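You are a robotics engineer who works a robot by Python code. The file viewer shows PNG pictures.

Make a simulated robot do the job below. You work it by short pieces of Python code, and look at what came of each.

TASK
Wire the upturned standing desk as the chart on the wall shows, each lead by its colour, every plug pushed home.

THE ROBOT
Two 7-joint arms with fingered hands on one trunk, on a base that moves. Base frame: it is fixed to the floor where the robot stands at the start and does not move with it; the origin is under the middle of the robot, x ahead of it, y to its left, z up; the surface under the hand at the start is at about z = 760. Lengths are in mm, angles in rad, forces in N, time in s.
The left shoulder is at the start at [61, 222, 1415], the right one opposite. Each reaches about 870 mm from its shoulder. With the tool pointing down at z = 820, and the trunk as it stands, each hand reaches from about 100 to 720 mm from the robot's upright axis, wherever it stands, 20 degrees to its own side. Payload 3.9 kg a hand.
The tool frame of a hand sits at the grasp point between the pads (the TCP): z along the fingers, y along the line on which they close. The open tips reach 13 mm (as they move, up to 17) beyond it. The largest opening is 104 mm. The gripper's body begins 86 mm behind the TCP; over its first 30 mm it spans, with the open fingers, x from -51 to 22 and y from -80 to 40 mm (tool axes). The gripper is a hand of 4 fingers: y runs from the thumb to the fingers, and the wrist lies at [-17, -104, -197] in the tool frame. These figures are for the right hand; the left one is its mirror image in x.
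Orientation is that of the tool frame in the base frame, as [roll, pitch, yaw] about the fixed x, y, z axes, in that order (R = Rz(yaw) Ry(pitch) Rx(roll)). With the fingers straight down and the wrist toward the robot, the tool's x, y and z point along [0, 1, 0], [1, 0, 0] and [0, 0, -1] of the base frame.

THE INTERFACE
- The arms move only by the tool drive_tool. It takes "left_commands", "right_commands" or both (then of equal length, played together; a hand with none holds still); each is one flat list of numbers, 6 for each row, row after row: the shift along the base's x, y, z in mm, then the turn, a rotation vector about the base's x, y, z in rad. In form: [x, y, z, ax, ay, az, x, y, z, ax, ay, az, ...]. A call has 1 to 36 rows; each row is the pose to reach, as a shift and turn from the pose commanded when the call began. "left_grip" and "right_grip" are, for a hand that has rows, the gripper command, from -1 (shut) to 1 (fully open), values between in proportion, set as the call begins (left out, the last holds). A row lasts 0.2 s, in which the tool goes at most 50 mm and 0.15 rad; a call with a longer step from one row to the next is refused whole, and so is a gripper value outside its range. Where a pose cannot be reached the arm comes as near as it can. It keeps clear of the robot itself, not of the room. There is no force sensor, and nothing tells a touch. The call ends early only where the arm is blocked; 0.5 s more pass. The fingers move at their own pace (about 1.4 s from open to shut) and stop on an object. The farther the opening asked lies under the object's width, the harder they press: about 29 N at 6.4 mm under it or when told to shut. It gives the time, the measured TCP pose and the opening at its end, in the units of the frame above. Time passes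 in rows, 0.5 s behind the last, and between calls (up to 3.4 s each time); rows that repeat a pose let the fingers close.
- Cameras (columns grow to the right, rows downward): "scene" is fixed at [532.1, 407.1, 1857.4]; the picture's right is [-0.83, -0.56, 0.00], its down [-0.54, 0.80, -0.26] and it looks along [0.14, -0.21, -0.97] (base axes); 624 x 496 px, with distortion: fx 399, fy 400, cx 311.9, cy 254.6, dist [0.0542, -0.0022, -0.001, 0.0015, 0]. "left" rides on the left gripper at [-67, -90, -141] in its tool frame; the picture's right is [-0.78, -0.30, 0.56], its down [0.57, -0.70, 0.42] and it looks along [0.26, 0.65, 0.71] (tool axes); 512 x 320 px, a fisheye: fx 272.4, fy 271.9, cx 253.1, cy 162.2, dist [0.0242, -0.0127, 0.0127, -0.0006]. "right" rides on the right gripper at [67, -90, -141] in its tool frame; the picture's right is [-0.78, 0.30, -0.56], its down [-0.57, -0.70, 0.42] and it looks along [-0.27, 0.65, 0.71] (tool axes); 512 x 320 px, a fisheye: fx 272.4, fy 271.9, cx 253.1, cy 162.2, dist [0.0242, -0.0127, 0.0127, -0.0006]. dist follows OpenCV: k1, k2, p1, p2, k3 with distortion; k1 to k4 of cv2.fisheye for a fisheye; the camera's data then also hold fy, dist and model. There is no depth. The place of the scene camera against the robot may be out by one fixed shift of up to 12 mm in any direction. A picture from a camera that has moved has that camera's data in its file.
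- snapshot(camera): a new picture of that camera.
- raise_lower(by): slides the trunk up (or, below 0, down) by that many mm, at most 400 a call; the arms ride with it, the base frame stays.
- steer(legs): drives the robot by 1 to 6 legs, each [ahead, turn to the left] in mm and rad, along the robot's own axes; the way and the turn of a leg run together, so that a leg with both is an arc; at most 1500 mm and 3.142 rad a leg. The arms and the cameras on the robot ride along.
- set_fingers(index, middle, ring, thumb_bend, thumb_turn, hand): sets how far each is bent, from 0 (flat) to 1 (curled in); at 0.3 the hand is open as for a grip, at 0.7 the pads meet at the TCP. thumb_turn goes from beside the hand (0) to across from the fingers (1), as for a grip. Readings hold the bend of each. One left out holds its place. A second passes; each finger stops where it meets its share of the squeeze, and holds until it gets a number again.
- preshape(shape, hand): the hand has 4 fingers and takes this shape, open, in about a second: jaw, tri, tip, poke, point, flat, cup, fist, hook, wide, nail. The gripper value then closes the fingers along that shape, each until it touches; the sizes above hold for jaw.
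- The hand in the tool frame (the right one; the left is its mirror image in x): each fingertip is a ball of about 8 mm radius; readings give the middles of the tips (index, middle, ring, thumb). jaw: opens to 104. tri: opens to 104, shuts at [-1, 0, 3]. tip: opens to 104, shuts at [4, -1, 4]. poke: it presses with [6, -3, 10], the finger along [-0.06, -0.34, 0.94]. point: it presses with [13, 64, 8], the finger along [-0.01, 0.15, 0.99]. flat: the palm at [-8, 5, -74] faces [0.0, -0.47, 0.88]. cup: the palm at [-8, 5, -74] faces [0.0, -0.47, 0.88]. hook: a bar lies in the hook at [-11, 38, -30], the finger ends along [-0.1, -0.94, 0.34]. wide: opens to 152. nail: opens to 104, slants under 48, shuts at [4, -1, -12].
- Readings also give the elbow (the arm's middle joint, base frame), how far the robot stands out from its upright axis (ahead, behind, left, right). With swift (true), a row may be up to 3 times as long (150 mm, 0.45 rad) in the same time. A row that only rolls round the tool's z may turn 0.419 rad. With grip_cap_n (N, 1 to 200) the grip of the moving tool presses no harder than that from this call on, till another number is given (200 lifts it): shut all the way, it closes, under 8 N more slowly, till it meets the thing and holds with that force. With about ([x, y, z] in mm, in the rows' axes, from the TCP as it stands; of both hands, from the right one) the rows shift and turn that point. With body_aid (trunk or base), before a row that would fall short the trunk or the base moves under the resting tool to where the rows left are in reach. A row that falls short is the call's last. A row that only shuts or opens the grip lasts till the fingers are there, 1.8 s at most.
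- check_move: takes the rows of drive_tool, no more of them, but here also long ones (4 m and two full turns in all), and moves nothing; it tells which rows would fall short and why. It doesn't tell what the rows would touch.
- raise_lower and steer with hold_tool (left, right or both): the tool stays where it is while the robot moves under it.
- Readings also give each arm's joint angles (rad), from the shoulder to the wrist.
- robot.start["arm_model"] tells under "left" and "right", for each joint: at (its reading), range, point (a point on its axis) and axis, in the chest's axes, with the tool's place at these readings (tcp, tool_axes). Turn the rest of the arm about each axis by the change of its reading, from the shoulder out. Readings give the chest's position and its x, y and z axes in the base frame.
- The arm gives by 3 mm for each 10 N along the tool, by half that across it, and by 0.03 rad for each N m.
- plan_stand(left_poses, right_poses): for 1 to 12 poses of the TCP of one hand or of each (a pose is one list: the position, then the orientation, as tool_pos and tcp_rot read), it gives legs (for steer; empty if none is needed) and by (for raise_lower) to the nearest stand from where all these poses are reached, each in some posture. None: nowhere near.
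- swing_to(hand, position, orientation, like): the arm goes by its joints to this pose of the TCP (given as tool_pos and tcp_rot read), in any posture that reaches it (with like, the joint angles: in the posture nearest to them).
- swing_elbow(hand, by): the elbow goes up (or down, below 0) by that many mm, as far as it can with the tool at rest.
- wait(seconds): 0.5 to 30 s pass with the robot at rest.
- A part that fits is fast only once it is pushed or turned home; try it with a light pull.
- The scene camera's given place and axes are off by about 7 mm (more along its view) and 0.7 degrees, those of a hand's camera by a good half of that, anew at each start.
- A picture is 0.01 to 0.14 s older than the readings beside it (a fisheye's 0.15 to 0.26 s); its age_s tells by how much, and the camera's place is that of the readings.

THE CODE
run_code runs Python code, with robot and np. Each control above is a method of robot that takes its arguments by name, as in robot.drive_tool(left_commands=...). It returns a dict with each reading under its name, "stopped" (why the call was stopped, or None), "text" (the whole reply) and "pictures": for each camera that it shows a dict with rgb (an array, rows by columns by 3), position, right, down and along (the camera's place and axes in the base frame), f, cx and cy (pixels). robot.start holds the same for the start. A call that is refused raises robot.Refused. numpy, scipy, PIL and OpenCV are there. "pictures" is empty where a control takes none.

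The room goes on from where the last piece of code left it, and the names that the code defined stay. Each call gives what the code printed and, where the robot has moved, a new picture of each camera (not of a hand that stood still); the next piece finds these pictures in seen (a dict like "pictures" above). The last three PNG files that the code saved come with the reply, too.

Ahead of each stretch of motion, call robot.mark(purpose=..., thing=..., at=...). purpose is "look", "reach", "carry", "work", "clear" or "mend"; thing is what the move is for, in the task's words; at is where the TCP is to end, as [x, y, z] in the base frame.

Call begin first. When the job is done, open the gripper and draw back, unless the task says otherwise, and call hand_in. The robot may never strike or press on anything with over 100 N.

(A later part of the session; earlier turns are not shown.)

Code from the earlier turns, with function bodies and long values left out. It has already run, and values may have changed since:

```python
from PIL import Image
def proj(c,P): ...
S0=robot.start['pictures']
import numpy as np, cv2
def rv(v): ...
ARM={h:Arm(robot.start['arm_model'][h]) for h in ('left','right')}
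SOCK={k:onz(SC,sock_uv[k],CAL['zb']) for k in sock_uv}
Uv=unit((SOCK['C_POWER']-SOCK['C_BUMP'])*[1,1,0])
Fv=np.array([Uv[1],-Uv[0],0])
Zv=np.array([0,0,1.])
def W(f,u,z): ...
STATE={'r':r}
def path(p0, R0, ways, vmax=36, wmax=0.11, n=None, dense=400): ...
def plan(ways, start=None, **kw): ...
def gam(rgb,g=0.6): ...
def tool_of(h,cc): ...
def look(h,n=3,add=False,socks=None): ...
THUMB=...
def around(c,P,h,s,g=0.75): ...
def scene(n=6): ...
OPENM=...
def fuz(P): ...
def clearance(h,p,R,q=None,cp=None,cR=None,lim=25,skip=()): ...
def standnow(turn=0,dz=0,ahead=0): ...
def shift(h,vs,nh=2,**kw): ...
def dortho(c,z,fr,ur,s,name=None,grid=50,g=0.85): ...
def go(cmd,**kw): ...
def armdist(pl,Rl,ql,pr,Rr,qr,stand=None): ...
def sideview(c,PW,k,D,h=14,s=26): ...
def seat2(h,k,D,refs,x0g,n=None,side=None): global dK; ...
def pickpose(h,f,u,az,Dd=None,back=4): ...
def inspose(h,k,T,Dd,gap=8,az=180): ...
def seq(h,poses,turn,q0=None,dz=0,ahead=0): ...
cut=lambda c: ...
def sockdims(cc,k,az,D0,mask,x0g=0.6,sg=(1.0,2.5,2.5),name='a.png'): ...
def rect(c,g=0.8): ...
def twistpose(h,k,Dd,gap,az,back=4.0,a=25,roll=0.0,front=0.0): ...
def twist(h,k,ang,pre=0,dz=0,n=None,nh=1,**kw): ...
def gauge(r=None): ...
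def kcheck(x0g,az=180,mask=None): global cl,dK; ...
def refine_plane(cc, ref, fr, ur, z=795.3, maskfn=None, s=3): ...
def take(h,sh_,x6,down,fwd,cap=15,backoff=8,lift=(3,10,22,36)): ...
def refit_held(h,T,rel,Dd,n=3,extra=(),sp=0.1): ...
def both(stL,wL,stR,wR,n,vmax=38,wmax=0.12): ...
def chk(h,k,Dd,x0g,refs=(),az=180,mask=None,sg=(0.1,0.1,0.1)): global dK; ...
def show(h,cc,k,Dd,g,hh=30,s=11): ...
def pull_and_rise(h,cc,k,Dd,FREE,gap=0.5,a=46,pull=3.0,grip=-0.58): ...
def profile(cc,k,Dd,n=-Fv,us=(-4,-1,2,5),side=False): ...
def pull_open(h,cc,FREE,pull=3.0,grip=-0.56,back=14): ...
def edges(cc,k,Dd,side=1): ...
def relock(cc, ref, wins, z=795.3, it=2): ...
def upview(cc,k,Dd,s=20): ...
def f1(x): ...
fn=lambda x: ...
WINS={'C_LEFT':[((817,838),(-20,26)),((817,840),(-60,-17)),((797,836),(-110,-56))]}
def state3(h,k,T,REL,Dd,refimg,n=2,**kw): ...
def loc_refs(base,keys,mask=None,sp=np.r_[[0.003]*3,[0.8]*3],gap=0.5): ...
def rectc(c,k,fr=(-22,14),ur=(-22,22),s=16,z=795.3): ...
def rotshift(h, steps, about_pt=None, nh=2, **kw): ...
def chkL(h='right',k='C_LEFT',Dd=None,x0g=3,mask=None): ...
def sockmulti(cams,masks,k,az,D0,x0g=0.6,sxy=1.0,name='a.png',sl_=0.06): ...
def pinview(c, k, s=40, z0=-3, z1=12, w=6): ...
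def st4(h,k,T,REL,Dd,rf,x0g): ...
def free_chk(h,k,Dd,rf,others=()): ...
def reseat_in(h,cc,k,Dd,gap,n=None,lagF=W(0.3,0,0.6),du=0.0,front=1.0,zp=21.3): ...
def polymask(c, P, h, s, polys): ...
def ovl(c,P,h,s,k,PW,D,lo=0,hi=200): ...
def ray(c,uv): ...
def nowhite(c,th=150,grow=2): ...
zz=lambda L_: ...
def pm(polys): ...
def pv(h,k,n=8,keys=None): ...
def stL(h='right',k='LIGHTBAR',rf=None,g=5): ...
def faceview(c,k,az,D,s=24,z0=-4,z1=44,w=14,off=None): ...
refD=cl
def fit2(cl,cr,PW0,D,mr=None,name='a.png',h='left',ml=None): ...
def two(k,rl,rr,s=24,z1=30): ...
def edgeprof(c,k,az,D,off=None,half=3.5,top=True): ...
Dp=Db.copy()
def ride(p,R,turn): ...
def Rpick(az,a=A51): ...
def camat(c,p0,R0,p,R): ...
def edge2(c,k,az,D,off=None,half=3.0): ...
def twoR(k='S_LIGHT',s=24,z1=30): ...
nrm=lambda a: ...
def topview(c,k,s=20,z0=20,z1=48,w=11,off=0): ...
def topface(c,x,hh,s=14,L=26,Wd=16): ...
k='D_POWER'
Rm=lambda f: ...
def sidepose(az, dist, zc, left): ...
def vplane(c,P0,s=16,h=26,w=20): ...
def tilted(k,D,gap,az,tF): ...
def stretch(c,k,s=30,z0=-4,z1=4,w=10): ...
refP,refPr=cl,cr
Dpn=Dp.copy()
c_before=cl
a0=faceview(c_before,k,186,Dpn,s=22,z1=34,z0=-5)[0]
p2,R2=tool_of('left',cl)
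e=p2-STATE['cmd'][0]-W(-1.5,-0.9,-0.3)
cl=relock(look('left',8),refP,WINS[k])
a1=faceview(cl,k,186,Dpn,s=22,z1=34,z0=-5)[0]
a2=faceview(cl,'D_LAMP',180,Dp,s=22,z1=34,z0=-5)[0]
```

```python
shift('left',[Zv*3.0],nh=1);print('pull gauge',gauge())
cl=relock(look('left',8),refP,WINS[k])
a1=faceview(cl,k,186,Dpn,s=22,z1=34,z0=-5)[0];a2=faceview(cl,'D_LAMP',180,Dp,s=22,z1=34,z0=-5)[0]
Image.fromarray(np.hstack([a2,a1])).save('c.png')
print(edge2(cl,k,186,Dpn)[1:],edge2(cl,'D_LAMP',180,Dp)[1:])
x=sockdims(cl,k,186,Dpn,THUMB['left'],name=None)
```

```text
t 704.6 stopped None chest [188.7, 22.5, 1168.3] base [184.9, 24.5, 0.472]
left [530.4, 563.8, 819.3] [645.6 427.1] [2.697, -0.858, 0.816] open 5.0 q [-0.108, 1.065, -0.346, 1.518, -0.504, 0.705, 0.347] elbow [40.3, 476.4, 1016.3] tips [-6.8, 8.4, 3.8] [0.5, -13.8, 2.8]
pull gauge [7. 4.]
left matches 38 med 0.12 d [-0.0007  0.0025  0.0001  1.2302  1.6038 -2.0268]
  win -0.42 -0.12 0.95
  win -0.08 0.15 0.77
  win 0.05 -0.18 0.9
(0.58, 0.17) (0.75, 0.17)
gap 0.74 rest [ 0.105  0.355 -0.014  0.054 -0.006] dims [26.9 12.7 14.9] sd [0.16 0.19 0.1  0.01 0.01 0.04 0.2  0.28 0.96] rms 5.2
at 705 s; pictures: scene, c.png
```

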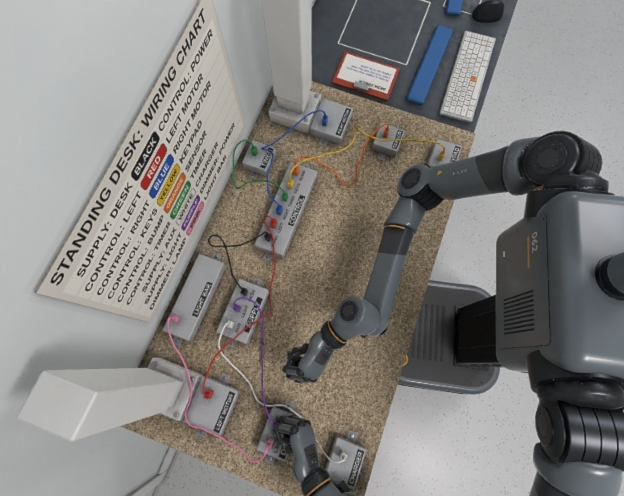

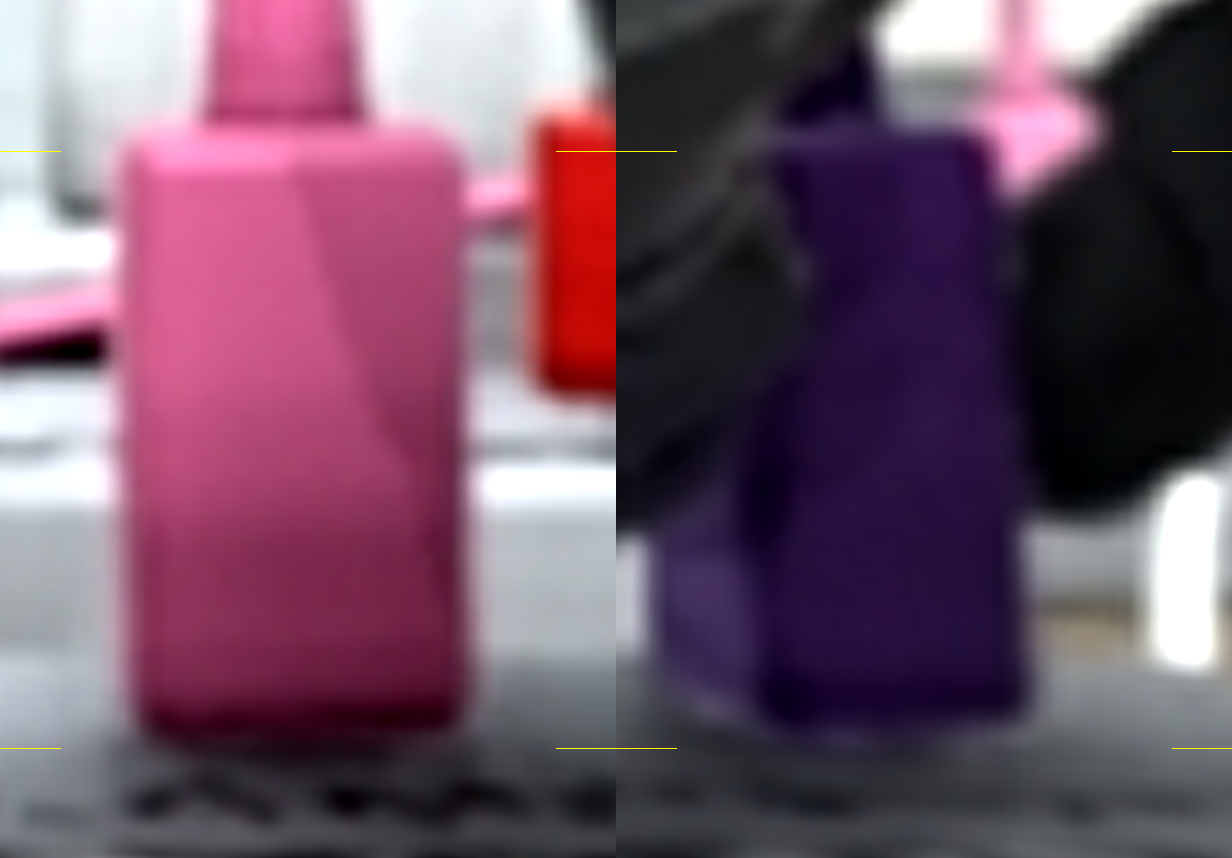

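```python
p2,R2=tool_of('left',cl);v=-R2[:,2]*18+W(0,-3,0);e0=W(-0.8,-1.0,-2.5)
robot.mark(purpose='clear',thing='purple lead plug',at=[float(x_) for x_ in p2+v])
shift('left',[e0,e0,e0+v*0.5,e0+v],nh=1,left_grip=-0.58)
cl=relock(look('left',10),refP,WINS[k]);cr=relock(look('right',10),refPr,WINS[k][1:2])
a1=faceview(cl,k,186,Dpn,s=22,z1=34,z0=-5)[0];a2=faceview(cl,'D_LAMP',180,Dp,s=22,z1=34,z0=-5)[0]
Image.fromarray(np.hstack([a2,a1])).save('c.png')
print(edge2(cl,k,186,Dpn)[1:],edge2(cl,'D_LAMP',180,Dp)[1:])
x=sockdims(cl,k,186,Dpn,OPENM['left'],name='a.png')
Image.fromarray(np.hstack([around(cl,SOCK[k]+W(0,20,12),50,9),around(cr,SOCK[k]+Zv*12,50,9)])).save('b.png')
```

```text
t 706.1 stopped None chest [188.5, 22.1, 1169.1] base [184.9, 24.5, 0.472]
left [515.5, 556.0, 829.8] [629.3 422.9] [2.695, -0.863, 0.82] open 21.0 q [-0.182, 1.091, -0.298, 1.593, -0.499, 0.689, 0.351] elbow [24.8, 472.4, 1026.6] tips [-8.0, 17.6, 5.0] [-0.3, -20.6, 3.6]
left matches 38 med 0.13 d [-0.0028  0.003   0.0004  0.9978  1.2863 -1.4446]
  win 0.78 0.05 0.94
  win 0.58 -0.18 0.83
  win 1.08 0.02 0.92
right matches 103 med 0.11 d [-0.0017  0.0018 -0.0005 -0.6178 -0.5421  1.3969]
  win -0.15 -0.25 0.72
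(1.0, 0.21) (1.08, 0.21)
gap 0.97 rest [ 0.093 -0.028  0.018  0.035 -0.027] dims [26.7 12.9 14.4] sd [0.13 0.17 0.08 0.01 0.01 0.03 0.16 0.18 0.65] rms 4.9
at 706 s; pictures: scene, left, c.png, a.png, b.png
```

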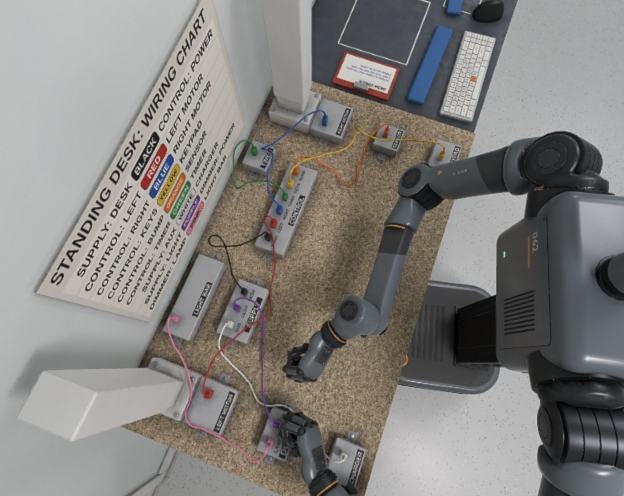

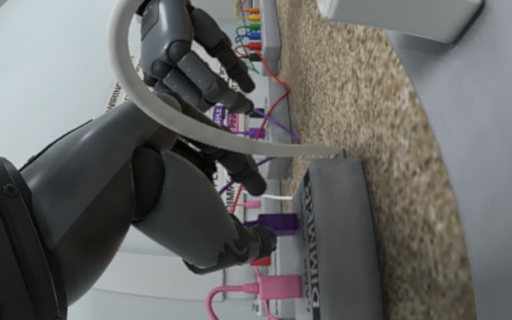

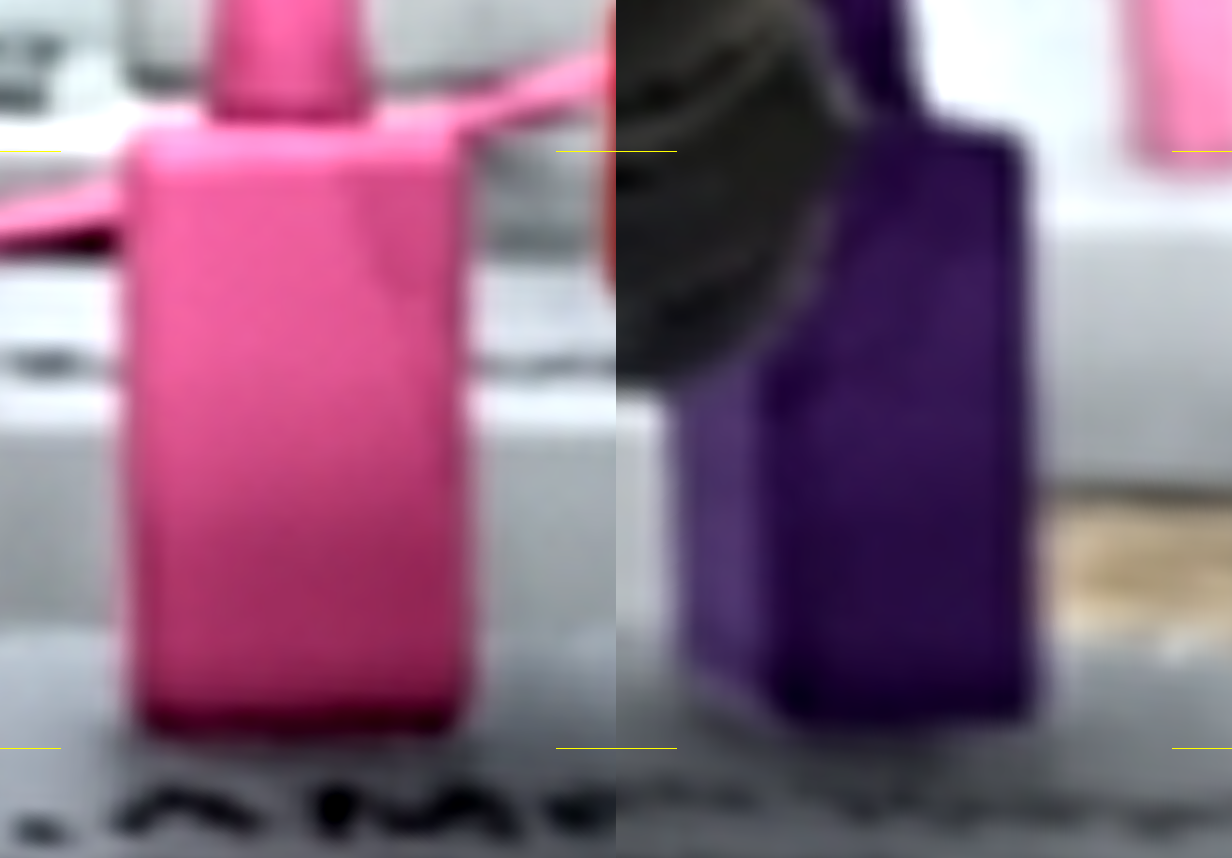

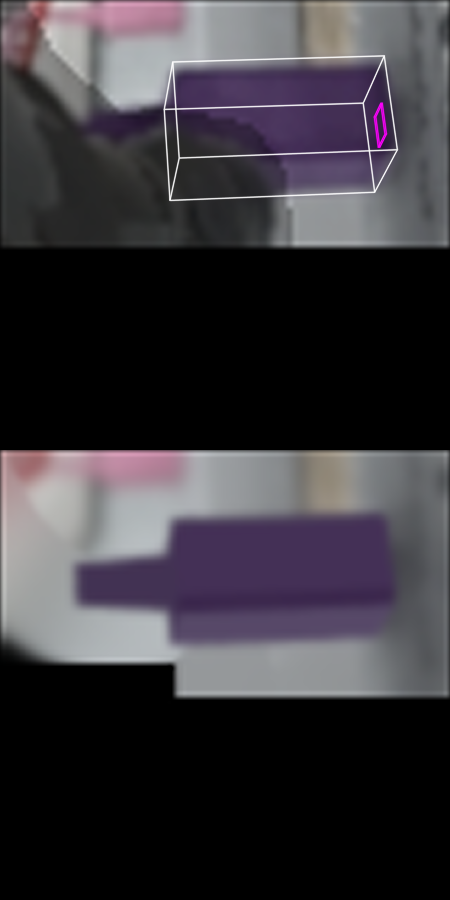

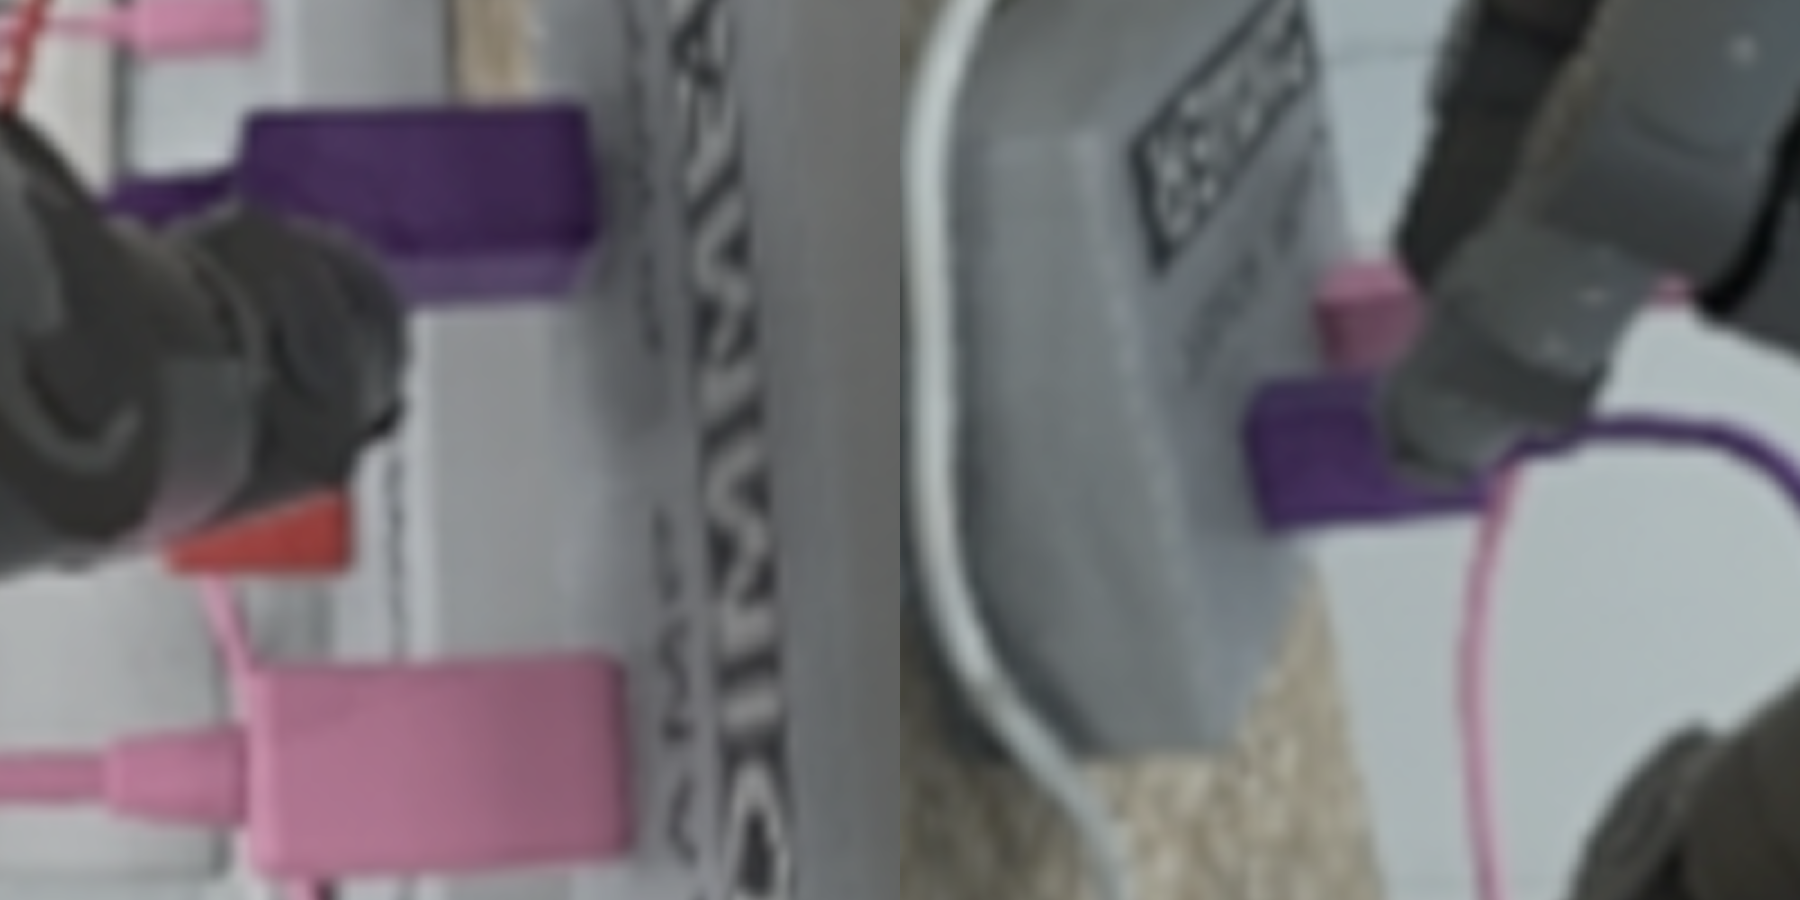

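```python
cr=relock(look('right',14),refPr,WINS[k][1:2]+[((600,619),(425,470))])
b1=faceview(cr,k,276,Dp,s=20,z1=34,z0=-6,w=14)[0];b2=faceview(cr,'D_LAMP',270,Dpn,s=20,z1=34,z0=-6,w=14)[0]
Image.fromarray(np.hstack([b1,b2])).save('b.png')
print(edge2(cr,k,276,Dp)[1:],edge2(cr,'D_LAMP',270,Dpn)[1:])
sc=scene(8);Image.fromarray(around(sc,W(700,330,820),110,5)).save('a.png')
```

```text
right matches 102 med 0.12 d [-0.0017  0.0018 -0.0005 -0.6205 -0.5392  1.409 ]
  win -0.18 -0.28 0.72
  win -0.52 -1.25 0.48
(1.5, 0.29) (0.83, 0.25)
at 706 s; pictures: b.png, a.png
```

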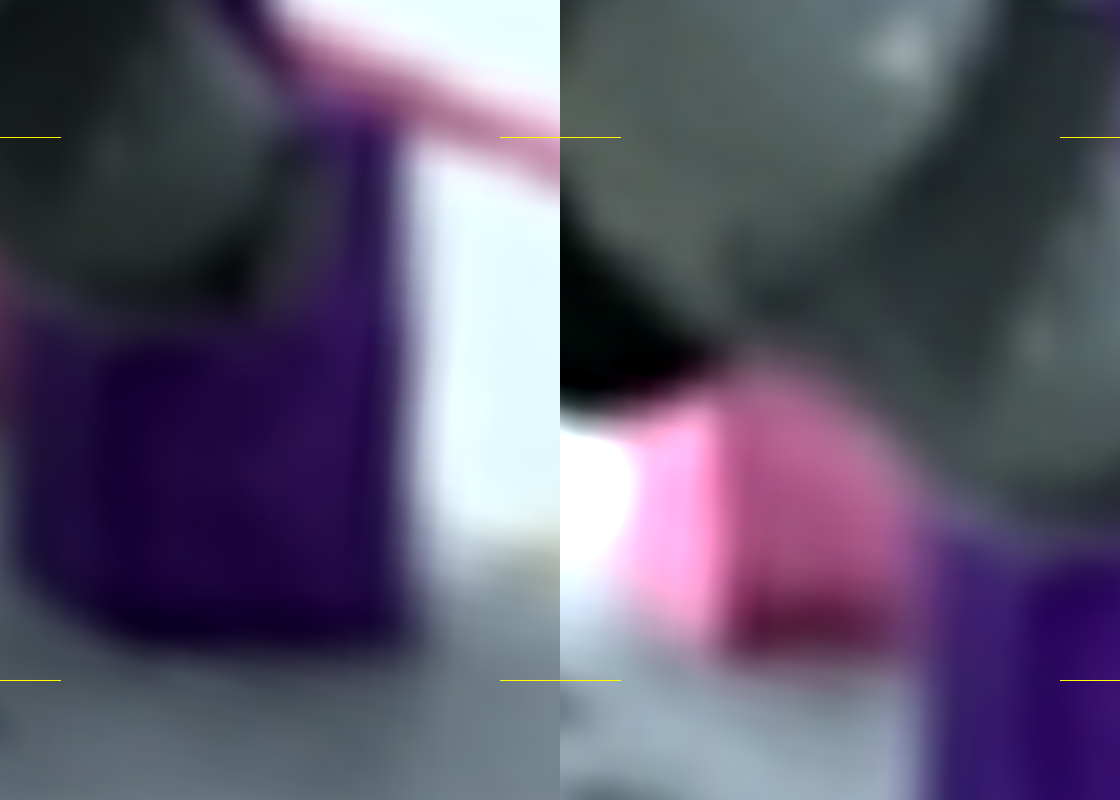

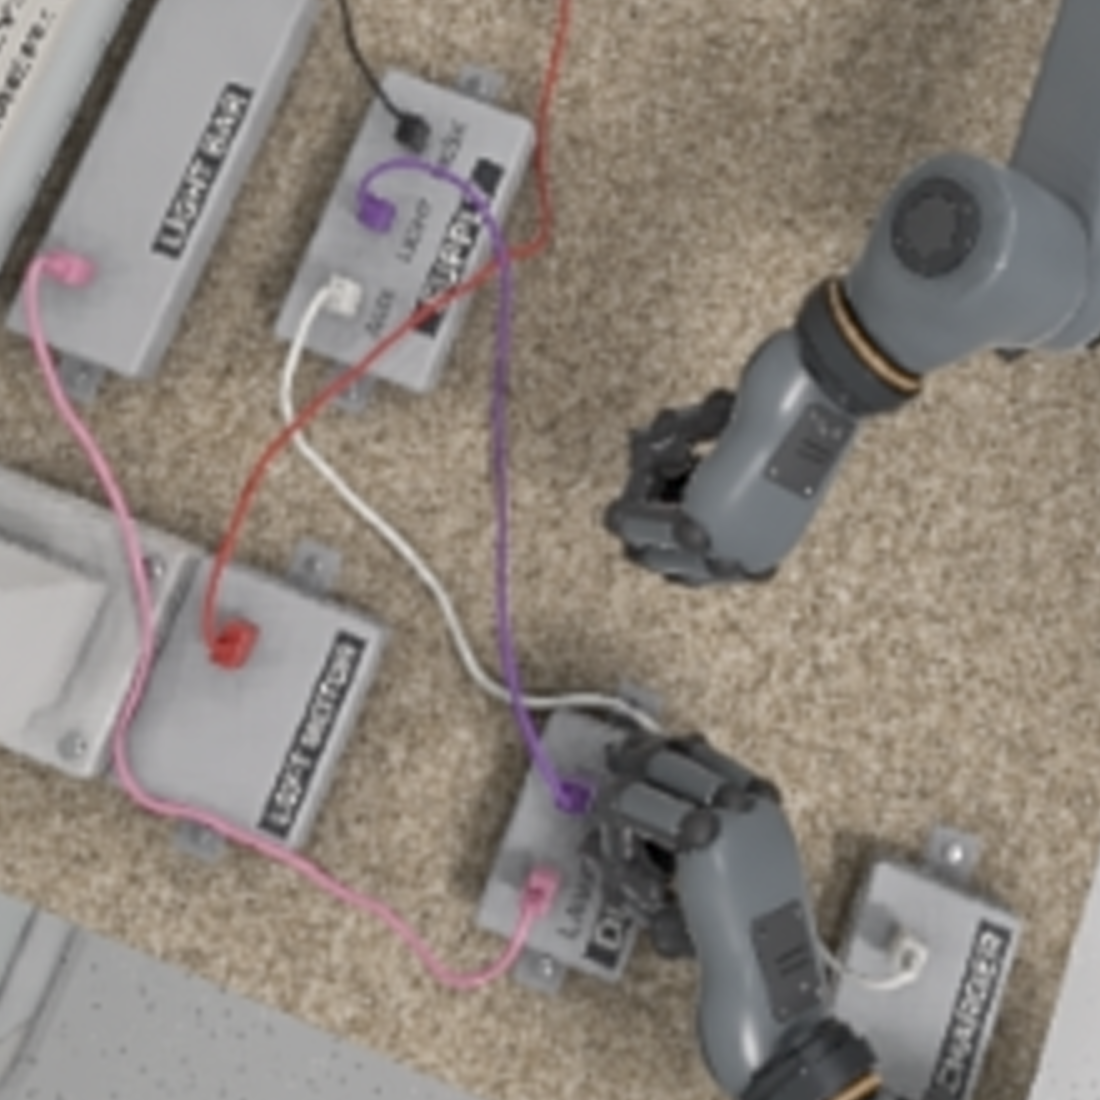

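```python
p2,R2=tool_of('left',cl);v=W(-8,3,36)
robot.mark(purpose='clear',thing='purple lead plug',at=[float(x_) for x_ in p2+v])
shift('left',[v*0.3,v*0.7,v],nh=0)
cl=relock(look('left',12),refD,WINS[k])
a1=faceview(cl,k,186,Dpn,s=22,z1=34,z0=-5)[0];a2=faceview(cl,'D_LAMP',180,Dp,s=22,z1=34,z0=-5)[0]
Image.fromarray(np.hstack([a2,a1])).save('c.png')
print(edge2(cl,k,186,Dpn)[1:],edge2(cl,'D_LAMP',180,Dp)[1:])
x=sockdims(cl,k,186,Dpn,OPENM['left'],name='a.png');x=sockdims(cl,'D_LAMP',180,Dp,OPENM['left'],name=None)
cr=relock(look('right',12),refPr,WINS[k][1:2])
b1=faceview(cr,k,276,Dp,s=20,z1=34,z0=-6,w=14)[0];b2=faceview(cr,'D_LAMP',270,Dpn,s=20,z1=34,z0=-6,w=14)[0]
Image.fromarray(np.hstack([b1,b2])).save('b.png')
x=sockdims(cr,k,186,Dpn,None,name=None);x=sockdims(cr,'D_LAMP',180,Dp,None,name=None)
```

```text
t 707.7 stopped None chest [188.5, 22.1, 1169.1] base [184.9, 24.5, 0.472]
left [504.9, 556.3, 866.4] [619.1 425.6] [2.695, -0.863, 0.82] open 20.8 q [-0.248, 1.169, -0.216, 1.682, -0.476, 0.679, 0.407] elbow [10.1, 476.5, 1047.7] tips [-8.0, 17.6, 5.0] [-0.3, -20.6, 3.6]
left matches 50 med 0.11 d [ 0.0001  0.0039 -0.0009  1.8813  2.0288 -0.2204]
  win 0.22 -0.08 0.99
  win 0.12 -0.18 0.97
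  win 0.22 -0.08 0.95
(1.25, 0.37) (1.0, 0.39)
gap 1.34 rest [ 0.043  0.105 -0.004  0.029  0.049] dims [25.8 12.8 16. ] sd [0.18 0.17 0.09 0.01 0.01 0.02 0.2  0.15 0.61] rms 7.1
gap 2.18 rest [-0.015  0.181  0.038  0.017 -0.051] dims [24.9 15.1 15.1] sd [0.18 0.19 0.07 0.01 0.   0.02 0.23 0.18 0.68] rms 10.6
right matches 105 med 0.12 d [-0.002   0.0019 -0.0006 -0.5014 -0.7246  1.3143]
  win -0.25 -0.48 0.73
gap 1.64 rest [-0.01  -0.     0.007 -0.002  0.181] dims [26.  11.5 16.3] sd [0.23 0.13 0.18 0.01 0.02 0.05 0.26 0.79 0.27] rms 7.9
gap 1.82 rest [-0.429  0.13  -0.016 -0.015  0.012] dims [25.7 16.6 11.3] sd [0.29 0.14 0.19 0.01 0.02 0.04 0.34 1.17 0.33] rms 9.2
at 708 s; pictures: scene, left, c.png, a.png, b.png
```

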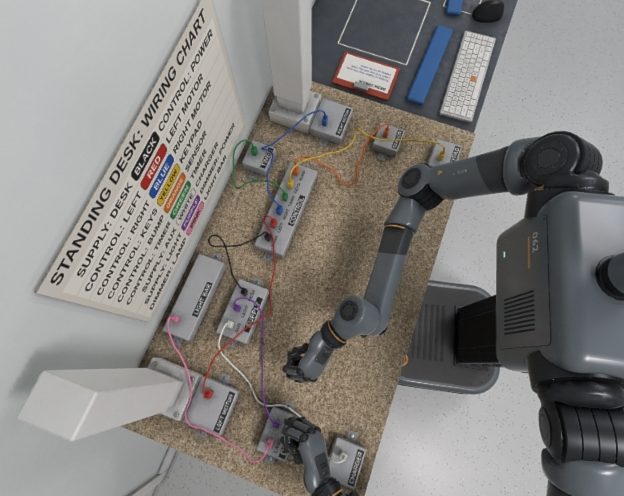

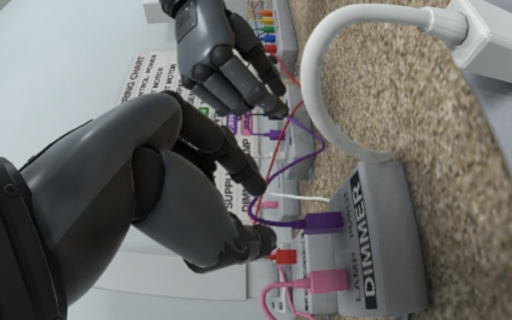

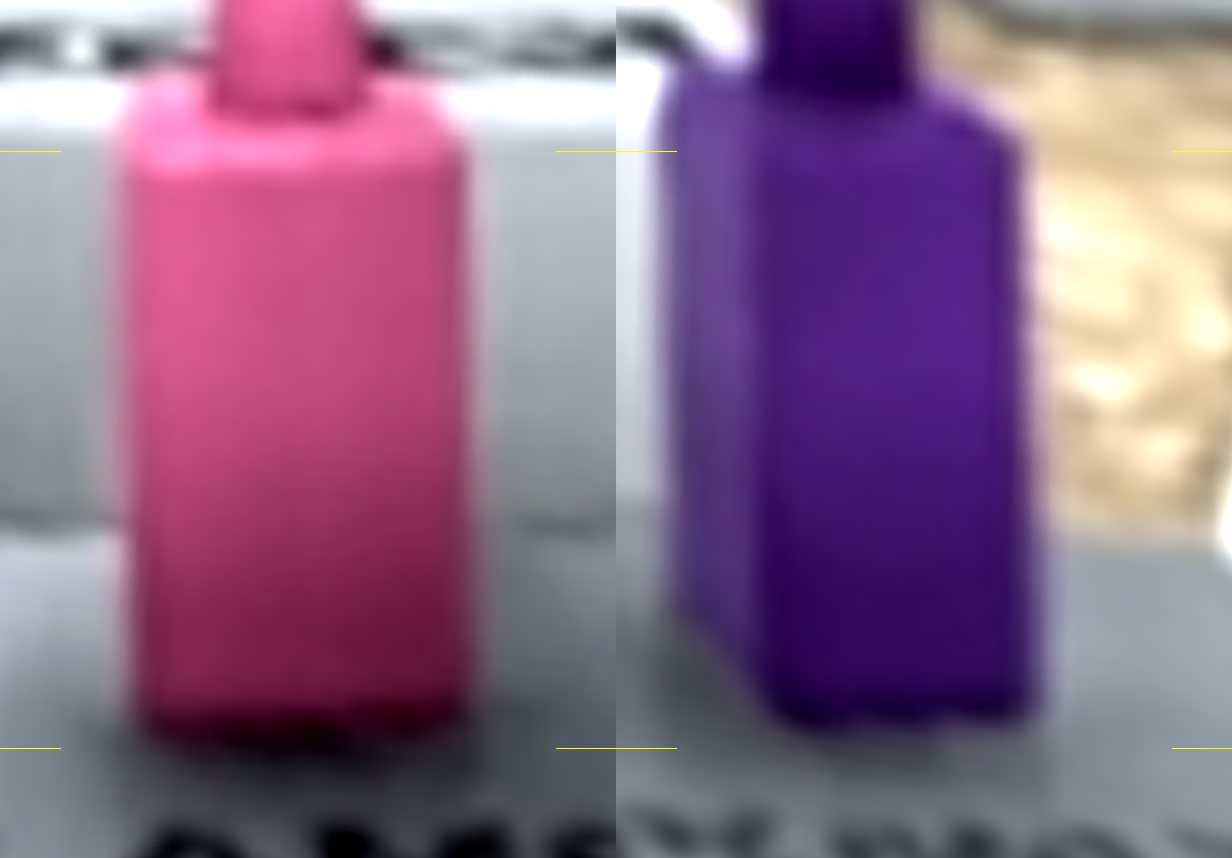

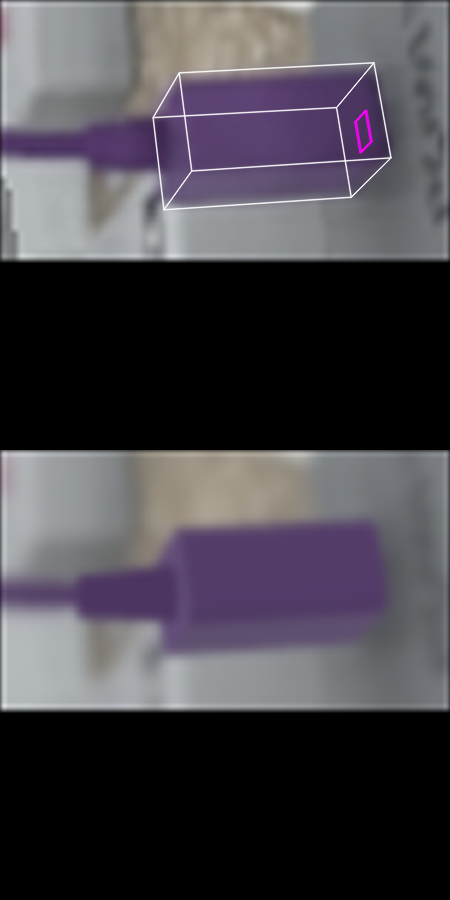

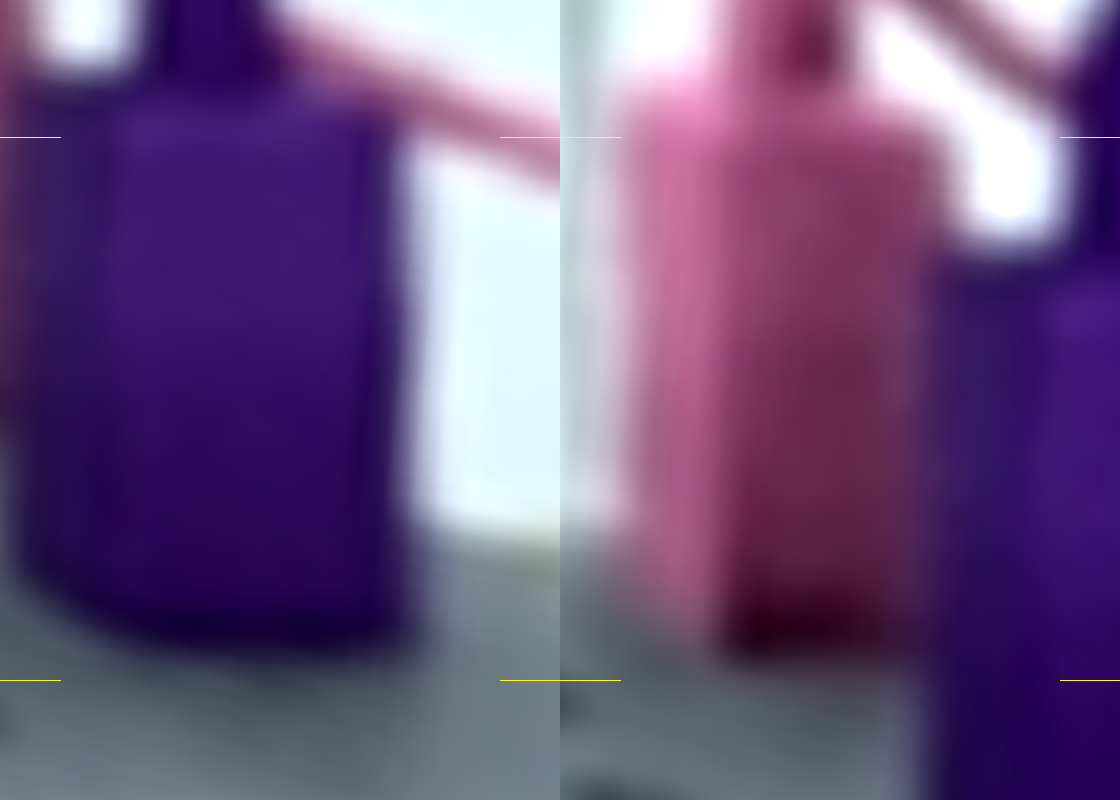

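```python
pl0,Rl0=tool_of('left',cl);pr0,Rr0=tool_of('right',cr)
a0=np.degrees(np.arctan2(cr['along']@Uv,cr['along']@Fv));print(a0)
Rf=rv(Zv*np.radians(8-a0))@Rr0;pf=W(640,30,905)
c=camat(cr,pr0,Rr0,pf,Rf);print(np.round(fuz(c['position'])),{k_:np.round(proj(c,SOCK[k_]+Zv*12)).tolist() for k_ in ['S_DESK','S_LIGHT','S_AUX','LMOTOR','LIGHTBAR','C_POWER','C_LEFT']})
ways=[(pl0+W(-8,2,60),Rl0),(W(590,430,1000),Rl0)];waysR=[(pr0+W(-15,-70,35),rv(Zv*np.radians((8-a0)*0.25))@Rr0),(pf,Rf)]
cmd=plan({'left':ways,'right':waysR},start={'left':(pl0,Rl0),'right':(pr0,Rr0)},vmax=34)
n=len(cmd['left_commands'])//6
pl=path(pl0,Rl0,ways,n=n);prr=path(pr0,Rr0,waysR,n=n)
cp,cR=standnow();ql=np.array(STATE['r']['left_joint angles']);qr=np.array(STATE['r']['right_joint angles'])
for i in range(n):
    ql,e=ARM['left'].ik(cR.T@(pl[i][0]-cp),cR.T@pl[i][1],ql,it=10,null=0.02);qr,e2=ARM['right'].ik(cR.T@(prr[i][0]-cp),cR.T@prr[i][1],qr,it=10,null=0.02)
    if i%2==0 or i==n-1: print(i,np.round(fuz(pl[i][0])),np.round(fuz(prr[i][0])),np.round(qr,2),round(e),round(e2),armdist(*pl[i],ql,*prr[i],qr),clearance('right',*prr[i],qr,cp,cR),clearance('left',*pl[i],ql,cp,cR))
print(robot.check_move(**cmd)['text'][:200])
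```

```text
52.84156528521187
[465.  39. 944.] {'S_DESK': [213.0, 118.0], 'S_LIGHT': [214.0, 91.0], 'S_AUX': [215.0, 66.0], 'LMOTOR': [217.0, -16.0], 'LIGHTBAR': [236.0, 81.0], 'C_POWER': [212.0, 223.0], 'C_LEFT': [212.0, 251.0]}
0 [621. 428. 871.] [666. 274. 844.] [ 0.67  0.31 -1.25  1.68 -0.17 -0.75  0.16] 0 0 (75, 'idx3', 'idx3') {} {}
2 [617. 429. 902.] [655. 220. 871.] [ 0.57  0.39 -1.22  1.89 -0.26 -0.96  0.2 ] 0 0 (121, 'idx3', 'idx3') {} {}
4 [611. 430. 935.] [646. 160. 887.] [ 0.46  0.43 -1.2   2.05 -0.39 -1.18  0.26] 0 0 (173, 'idx3', 'palmI') {} {}
6 [602. 430. 967.] [641.  99. 900.] [ 0.35  0.48 -1.16  2.17 -0.51 -1.35  0.29] 0 0 (226, 'idx3', 'palmI') {} {}
8 [592. 430. 994.] [640.  42. 905.] [ 0.24  0.51 -1.11  2.25 -0.61 -1.46  0.32] 0 0 (277, 'idx3', 'palmI') {} {}
9 [ 590.  430. 1000.] [640.  30. 905.] [ 0.2   0.51 -1.09  2.26 -0.63 -1.47  0.31] 0 0 (288, 'idx3', 'palmI') {} {}
every row is in reach
left fingertips at the last pose, as now bent (base frame): [[483.0, 534.0, 998.0], [442.0, 551.0, 1037.0], [443.0, 561.0, 1055.0], [469.0, 570.0, 995.0]]
right fingertips at the
at 708 s; pictures: scene
```

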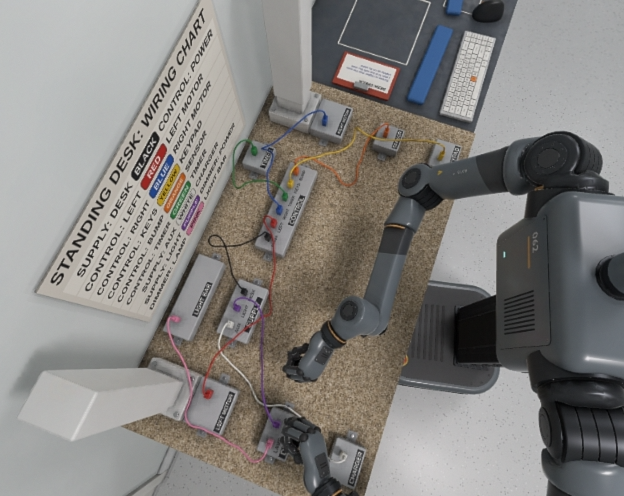

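```python
Rf=rv(Zv*np.radians(20-a0))@Rr0;pf=W(650,30,915)
waysR=[(pr0+W(-12,-70,38),rv(Zv*np.radians((20-a0)*0.25))@Rr0),(pf,Rf)]
cmd=plan({'left':ways,'right':waysR},start={'left':(pl0,Rl0),'right':(pr0,Rr0)},vmax=34)
robot.mark(purpose='clear',thing='wired standing desk',at=[float(x_) for x_ in ways[-1][0]])
r=go(cmd,left_grip=1,right_grip=1)
sc=scene(10);cr=look('right',14)
Image.fromarray(dortho(sc,800,(400,1060),(-520,540),1.35,grid=0)).save('a.png')
Image.fromarray(cv2.resize(np.rot90(gam(cr['rgb'],0.75),1),None,fx=3,fy=3,interpolation=cv2.INTER_CUBIC)).save('b.png')
```

```text
t 710.2 stopped None chest [188.5, 21.7, 1169.5] base [184.9, 24.5, 0.472]
left [474.2, 551.9, 1002.7] [588.2 428.4] [2.696, -0.862, 0.819] open 101.4 q [-0.609, 1.367, 0.283, 1.927, -0.417, 0.702, 0.642] elbow [-36.0, 476.5, 1129.3] tips [-11.9, 54.0, 3.0] [-0.4, -60.1, 1.1]
right [623.4, 178.5, 916.9] [647.7  30.7] [2.882, 0.767, 2.765] open 102.1 q [0.288, 0.744, -1.091, 2.384, -0.424, -1.293, 0.311] elbow [517.2, -253.8, 954.7] tips [11.7, 55.5, 3.3] [0.4, -59.6, 1.6]
right matches 201 med 0.09 d [ 0.0012  0.0002  0.0012 -0.2432 -0.9668  0.07  ]
at 710 s; pictures: scene, right, left, a.png, b.png
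```

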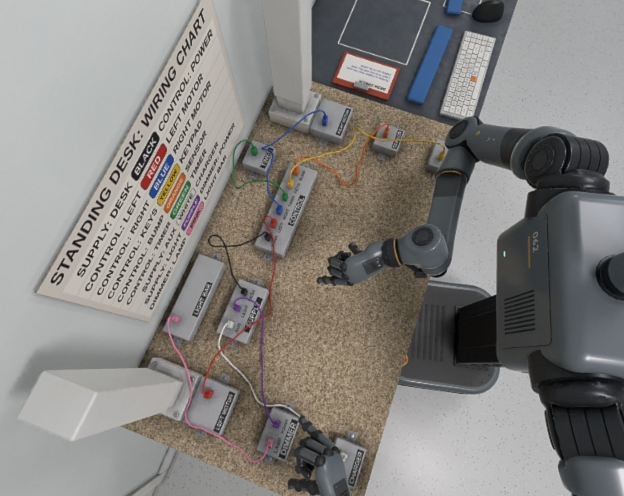

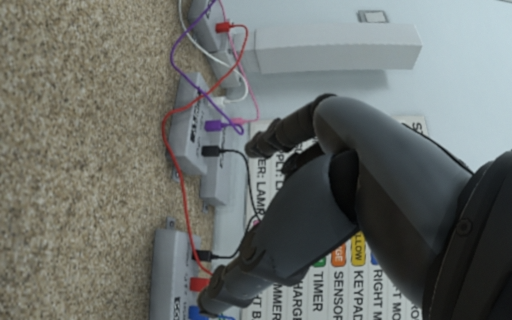

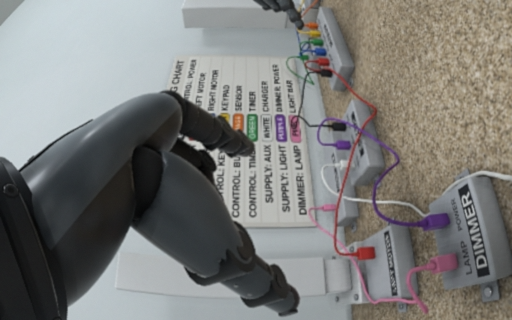

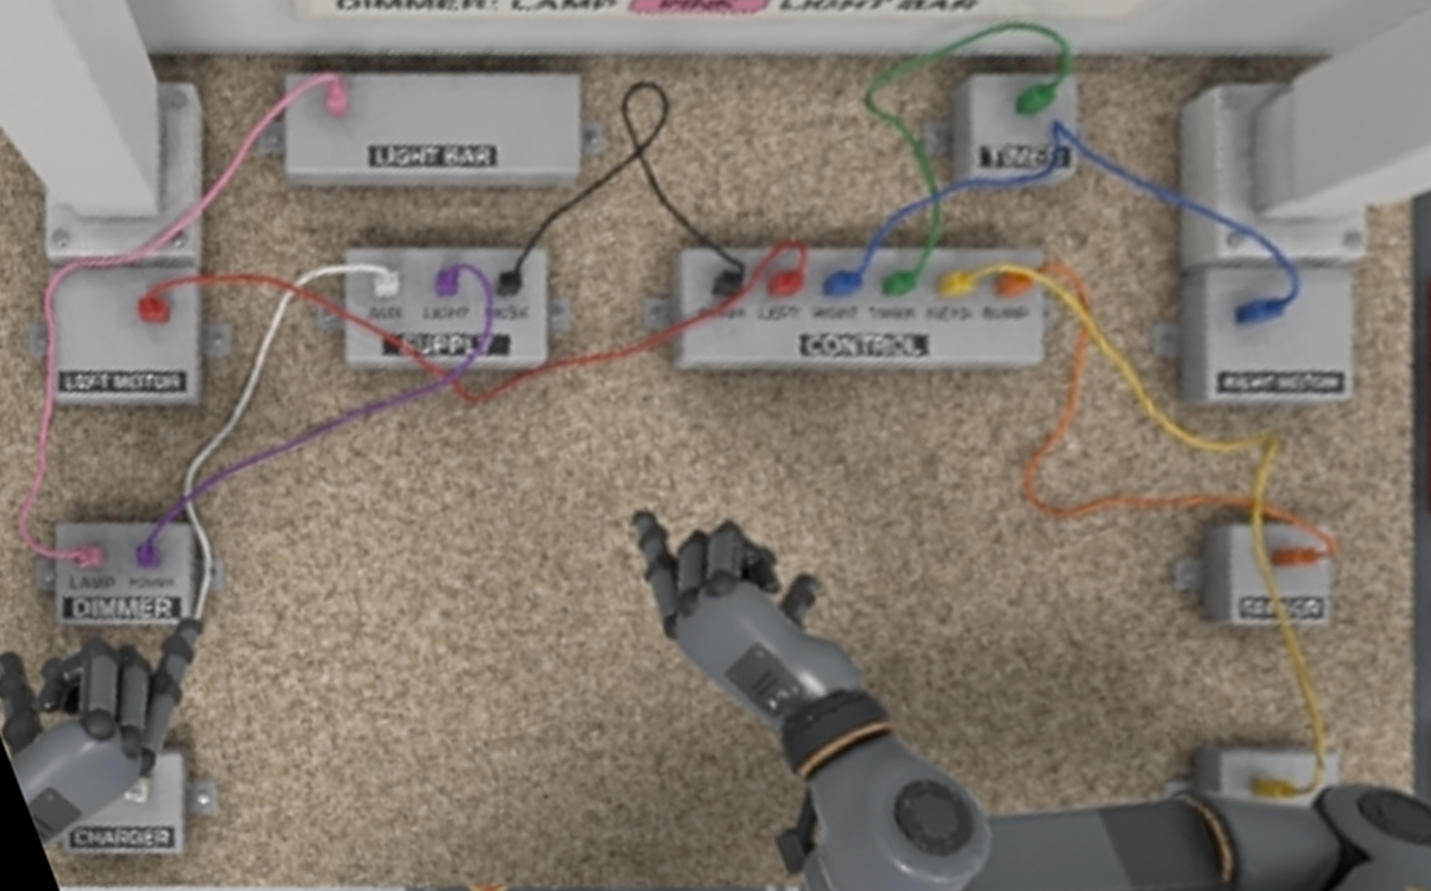

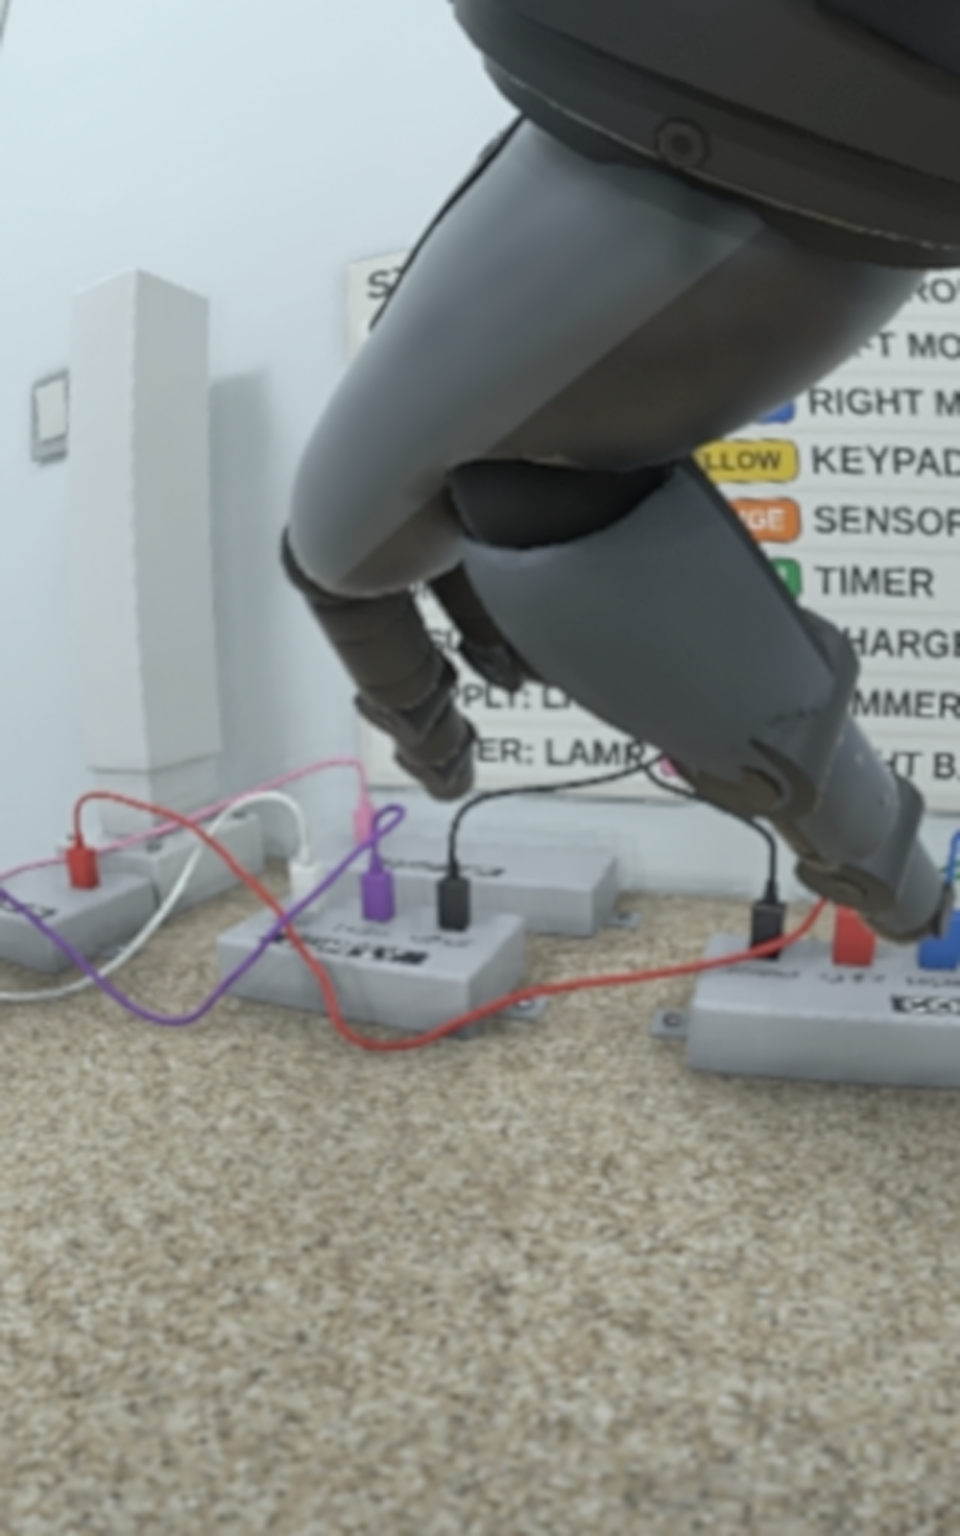

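```python
ims=[]
for k_ in ['S_AUX','S_LIGHT','S_DESK','C_POWER','LMOTOR']:
    ims.append(faceview(cr,k_,180,Dp,s=12,z1=40,z0=-8,w=14)[0])
    try: print(k_,edge2(cr,k_,180,Dp)[1:])
    except Exception as e: print(k_,e)
Image.fromarray(np.hstack(ims)).save('a.png')
s0=np.array(S0['scene']['rgb']).astype(np.uint8);s1=np.clip(sc['rgb'],0,255).astype(np.uint8)
Image.fromarray(cv2.resize(np.hstack([s0[:260,200:560],s1[:260,200:560]]),None,fx=2.3,fy=2.3,interpolation=cv2.INTER_CUBIC)).save('b.png')
zz=np.arange(1260,800,-0.6);uu=np.arange(420,-400,-0.6)
P=Fv*1032+Uv*uu[None,:,None]+Zv*zz[:,None,None];uv=proj(sc,P).astype(np.float32)
Image.fromarray(cv2.remap(s1,uv[...,0],uv[...,1],cv2.INTER_CUBIC)).save('c.png')
```

```text
S_AUX (1.75, 0.35)
S_LIGHT (1.0, 0.37)
S_DESK (0.58, 0.39)
C_POWER (2.42, 0.43)
LMOTOR (0.5, 0.29)
at 710 s; pictures: a.png, b.png, c.png
```

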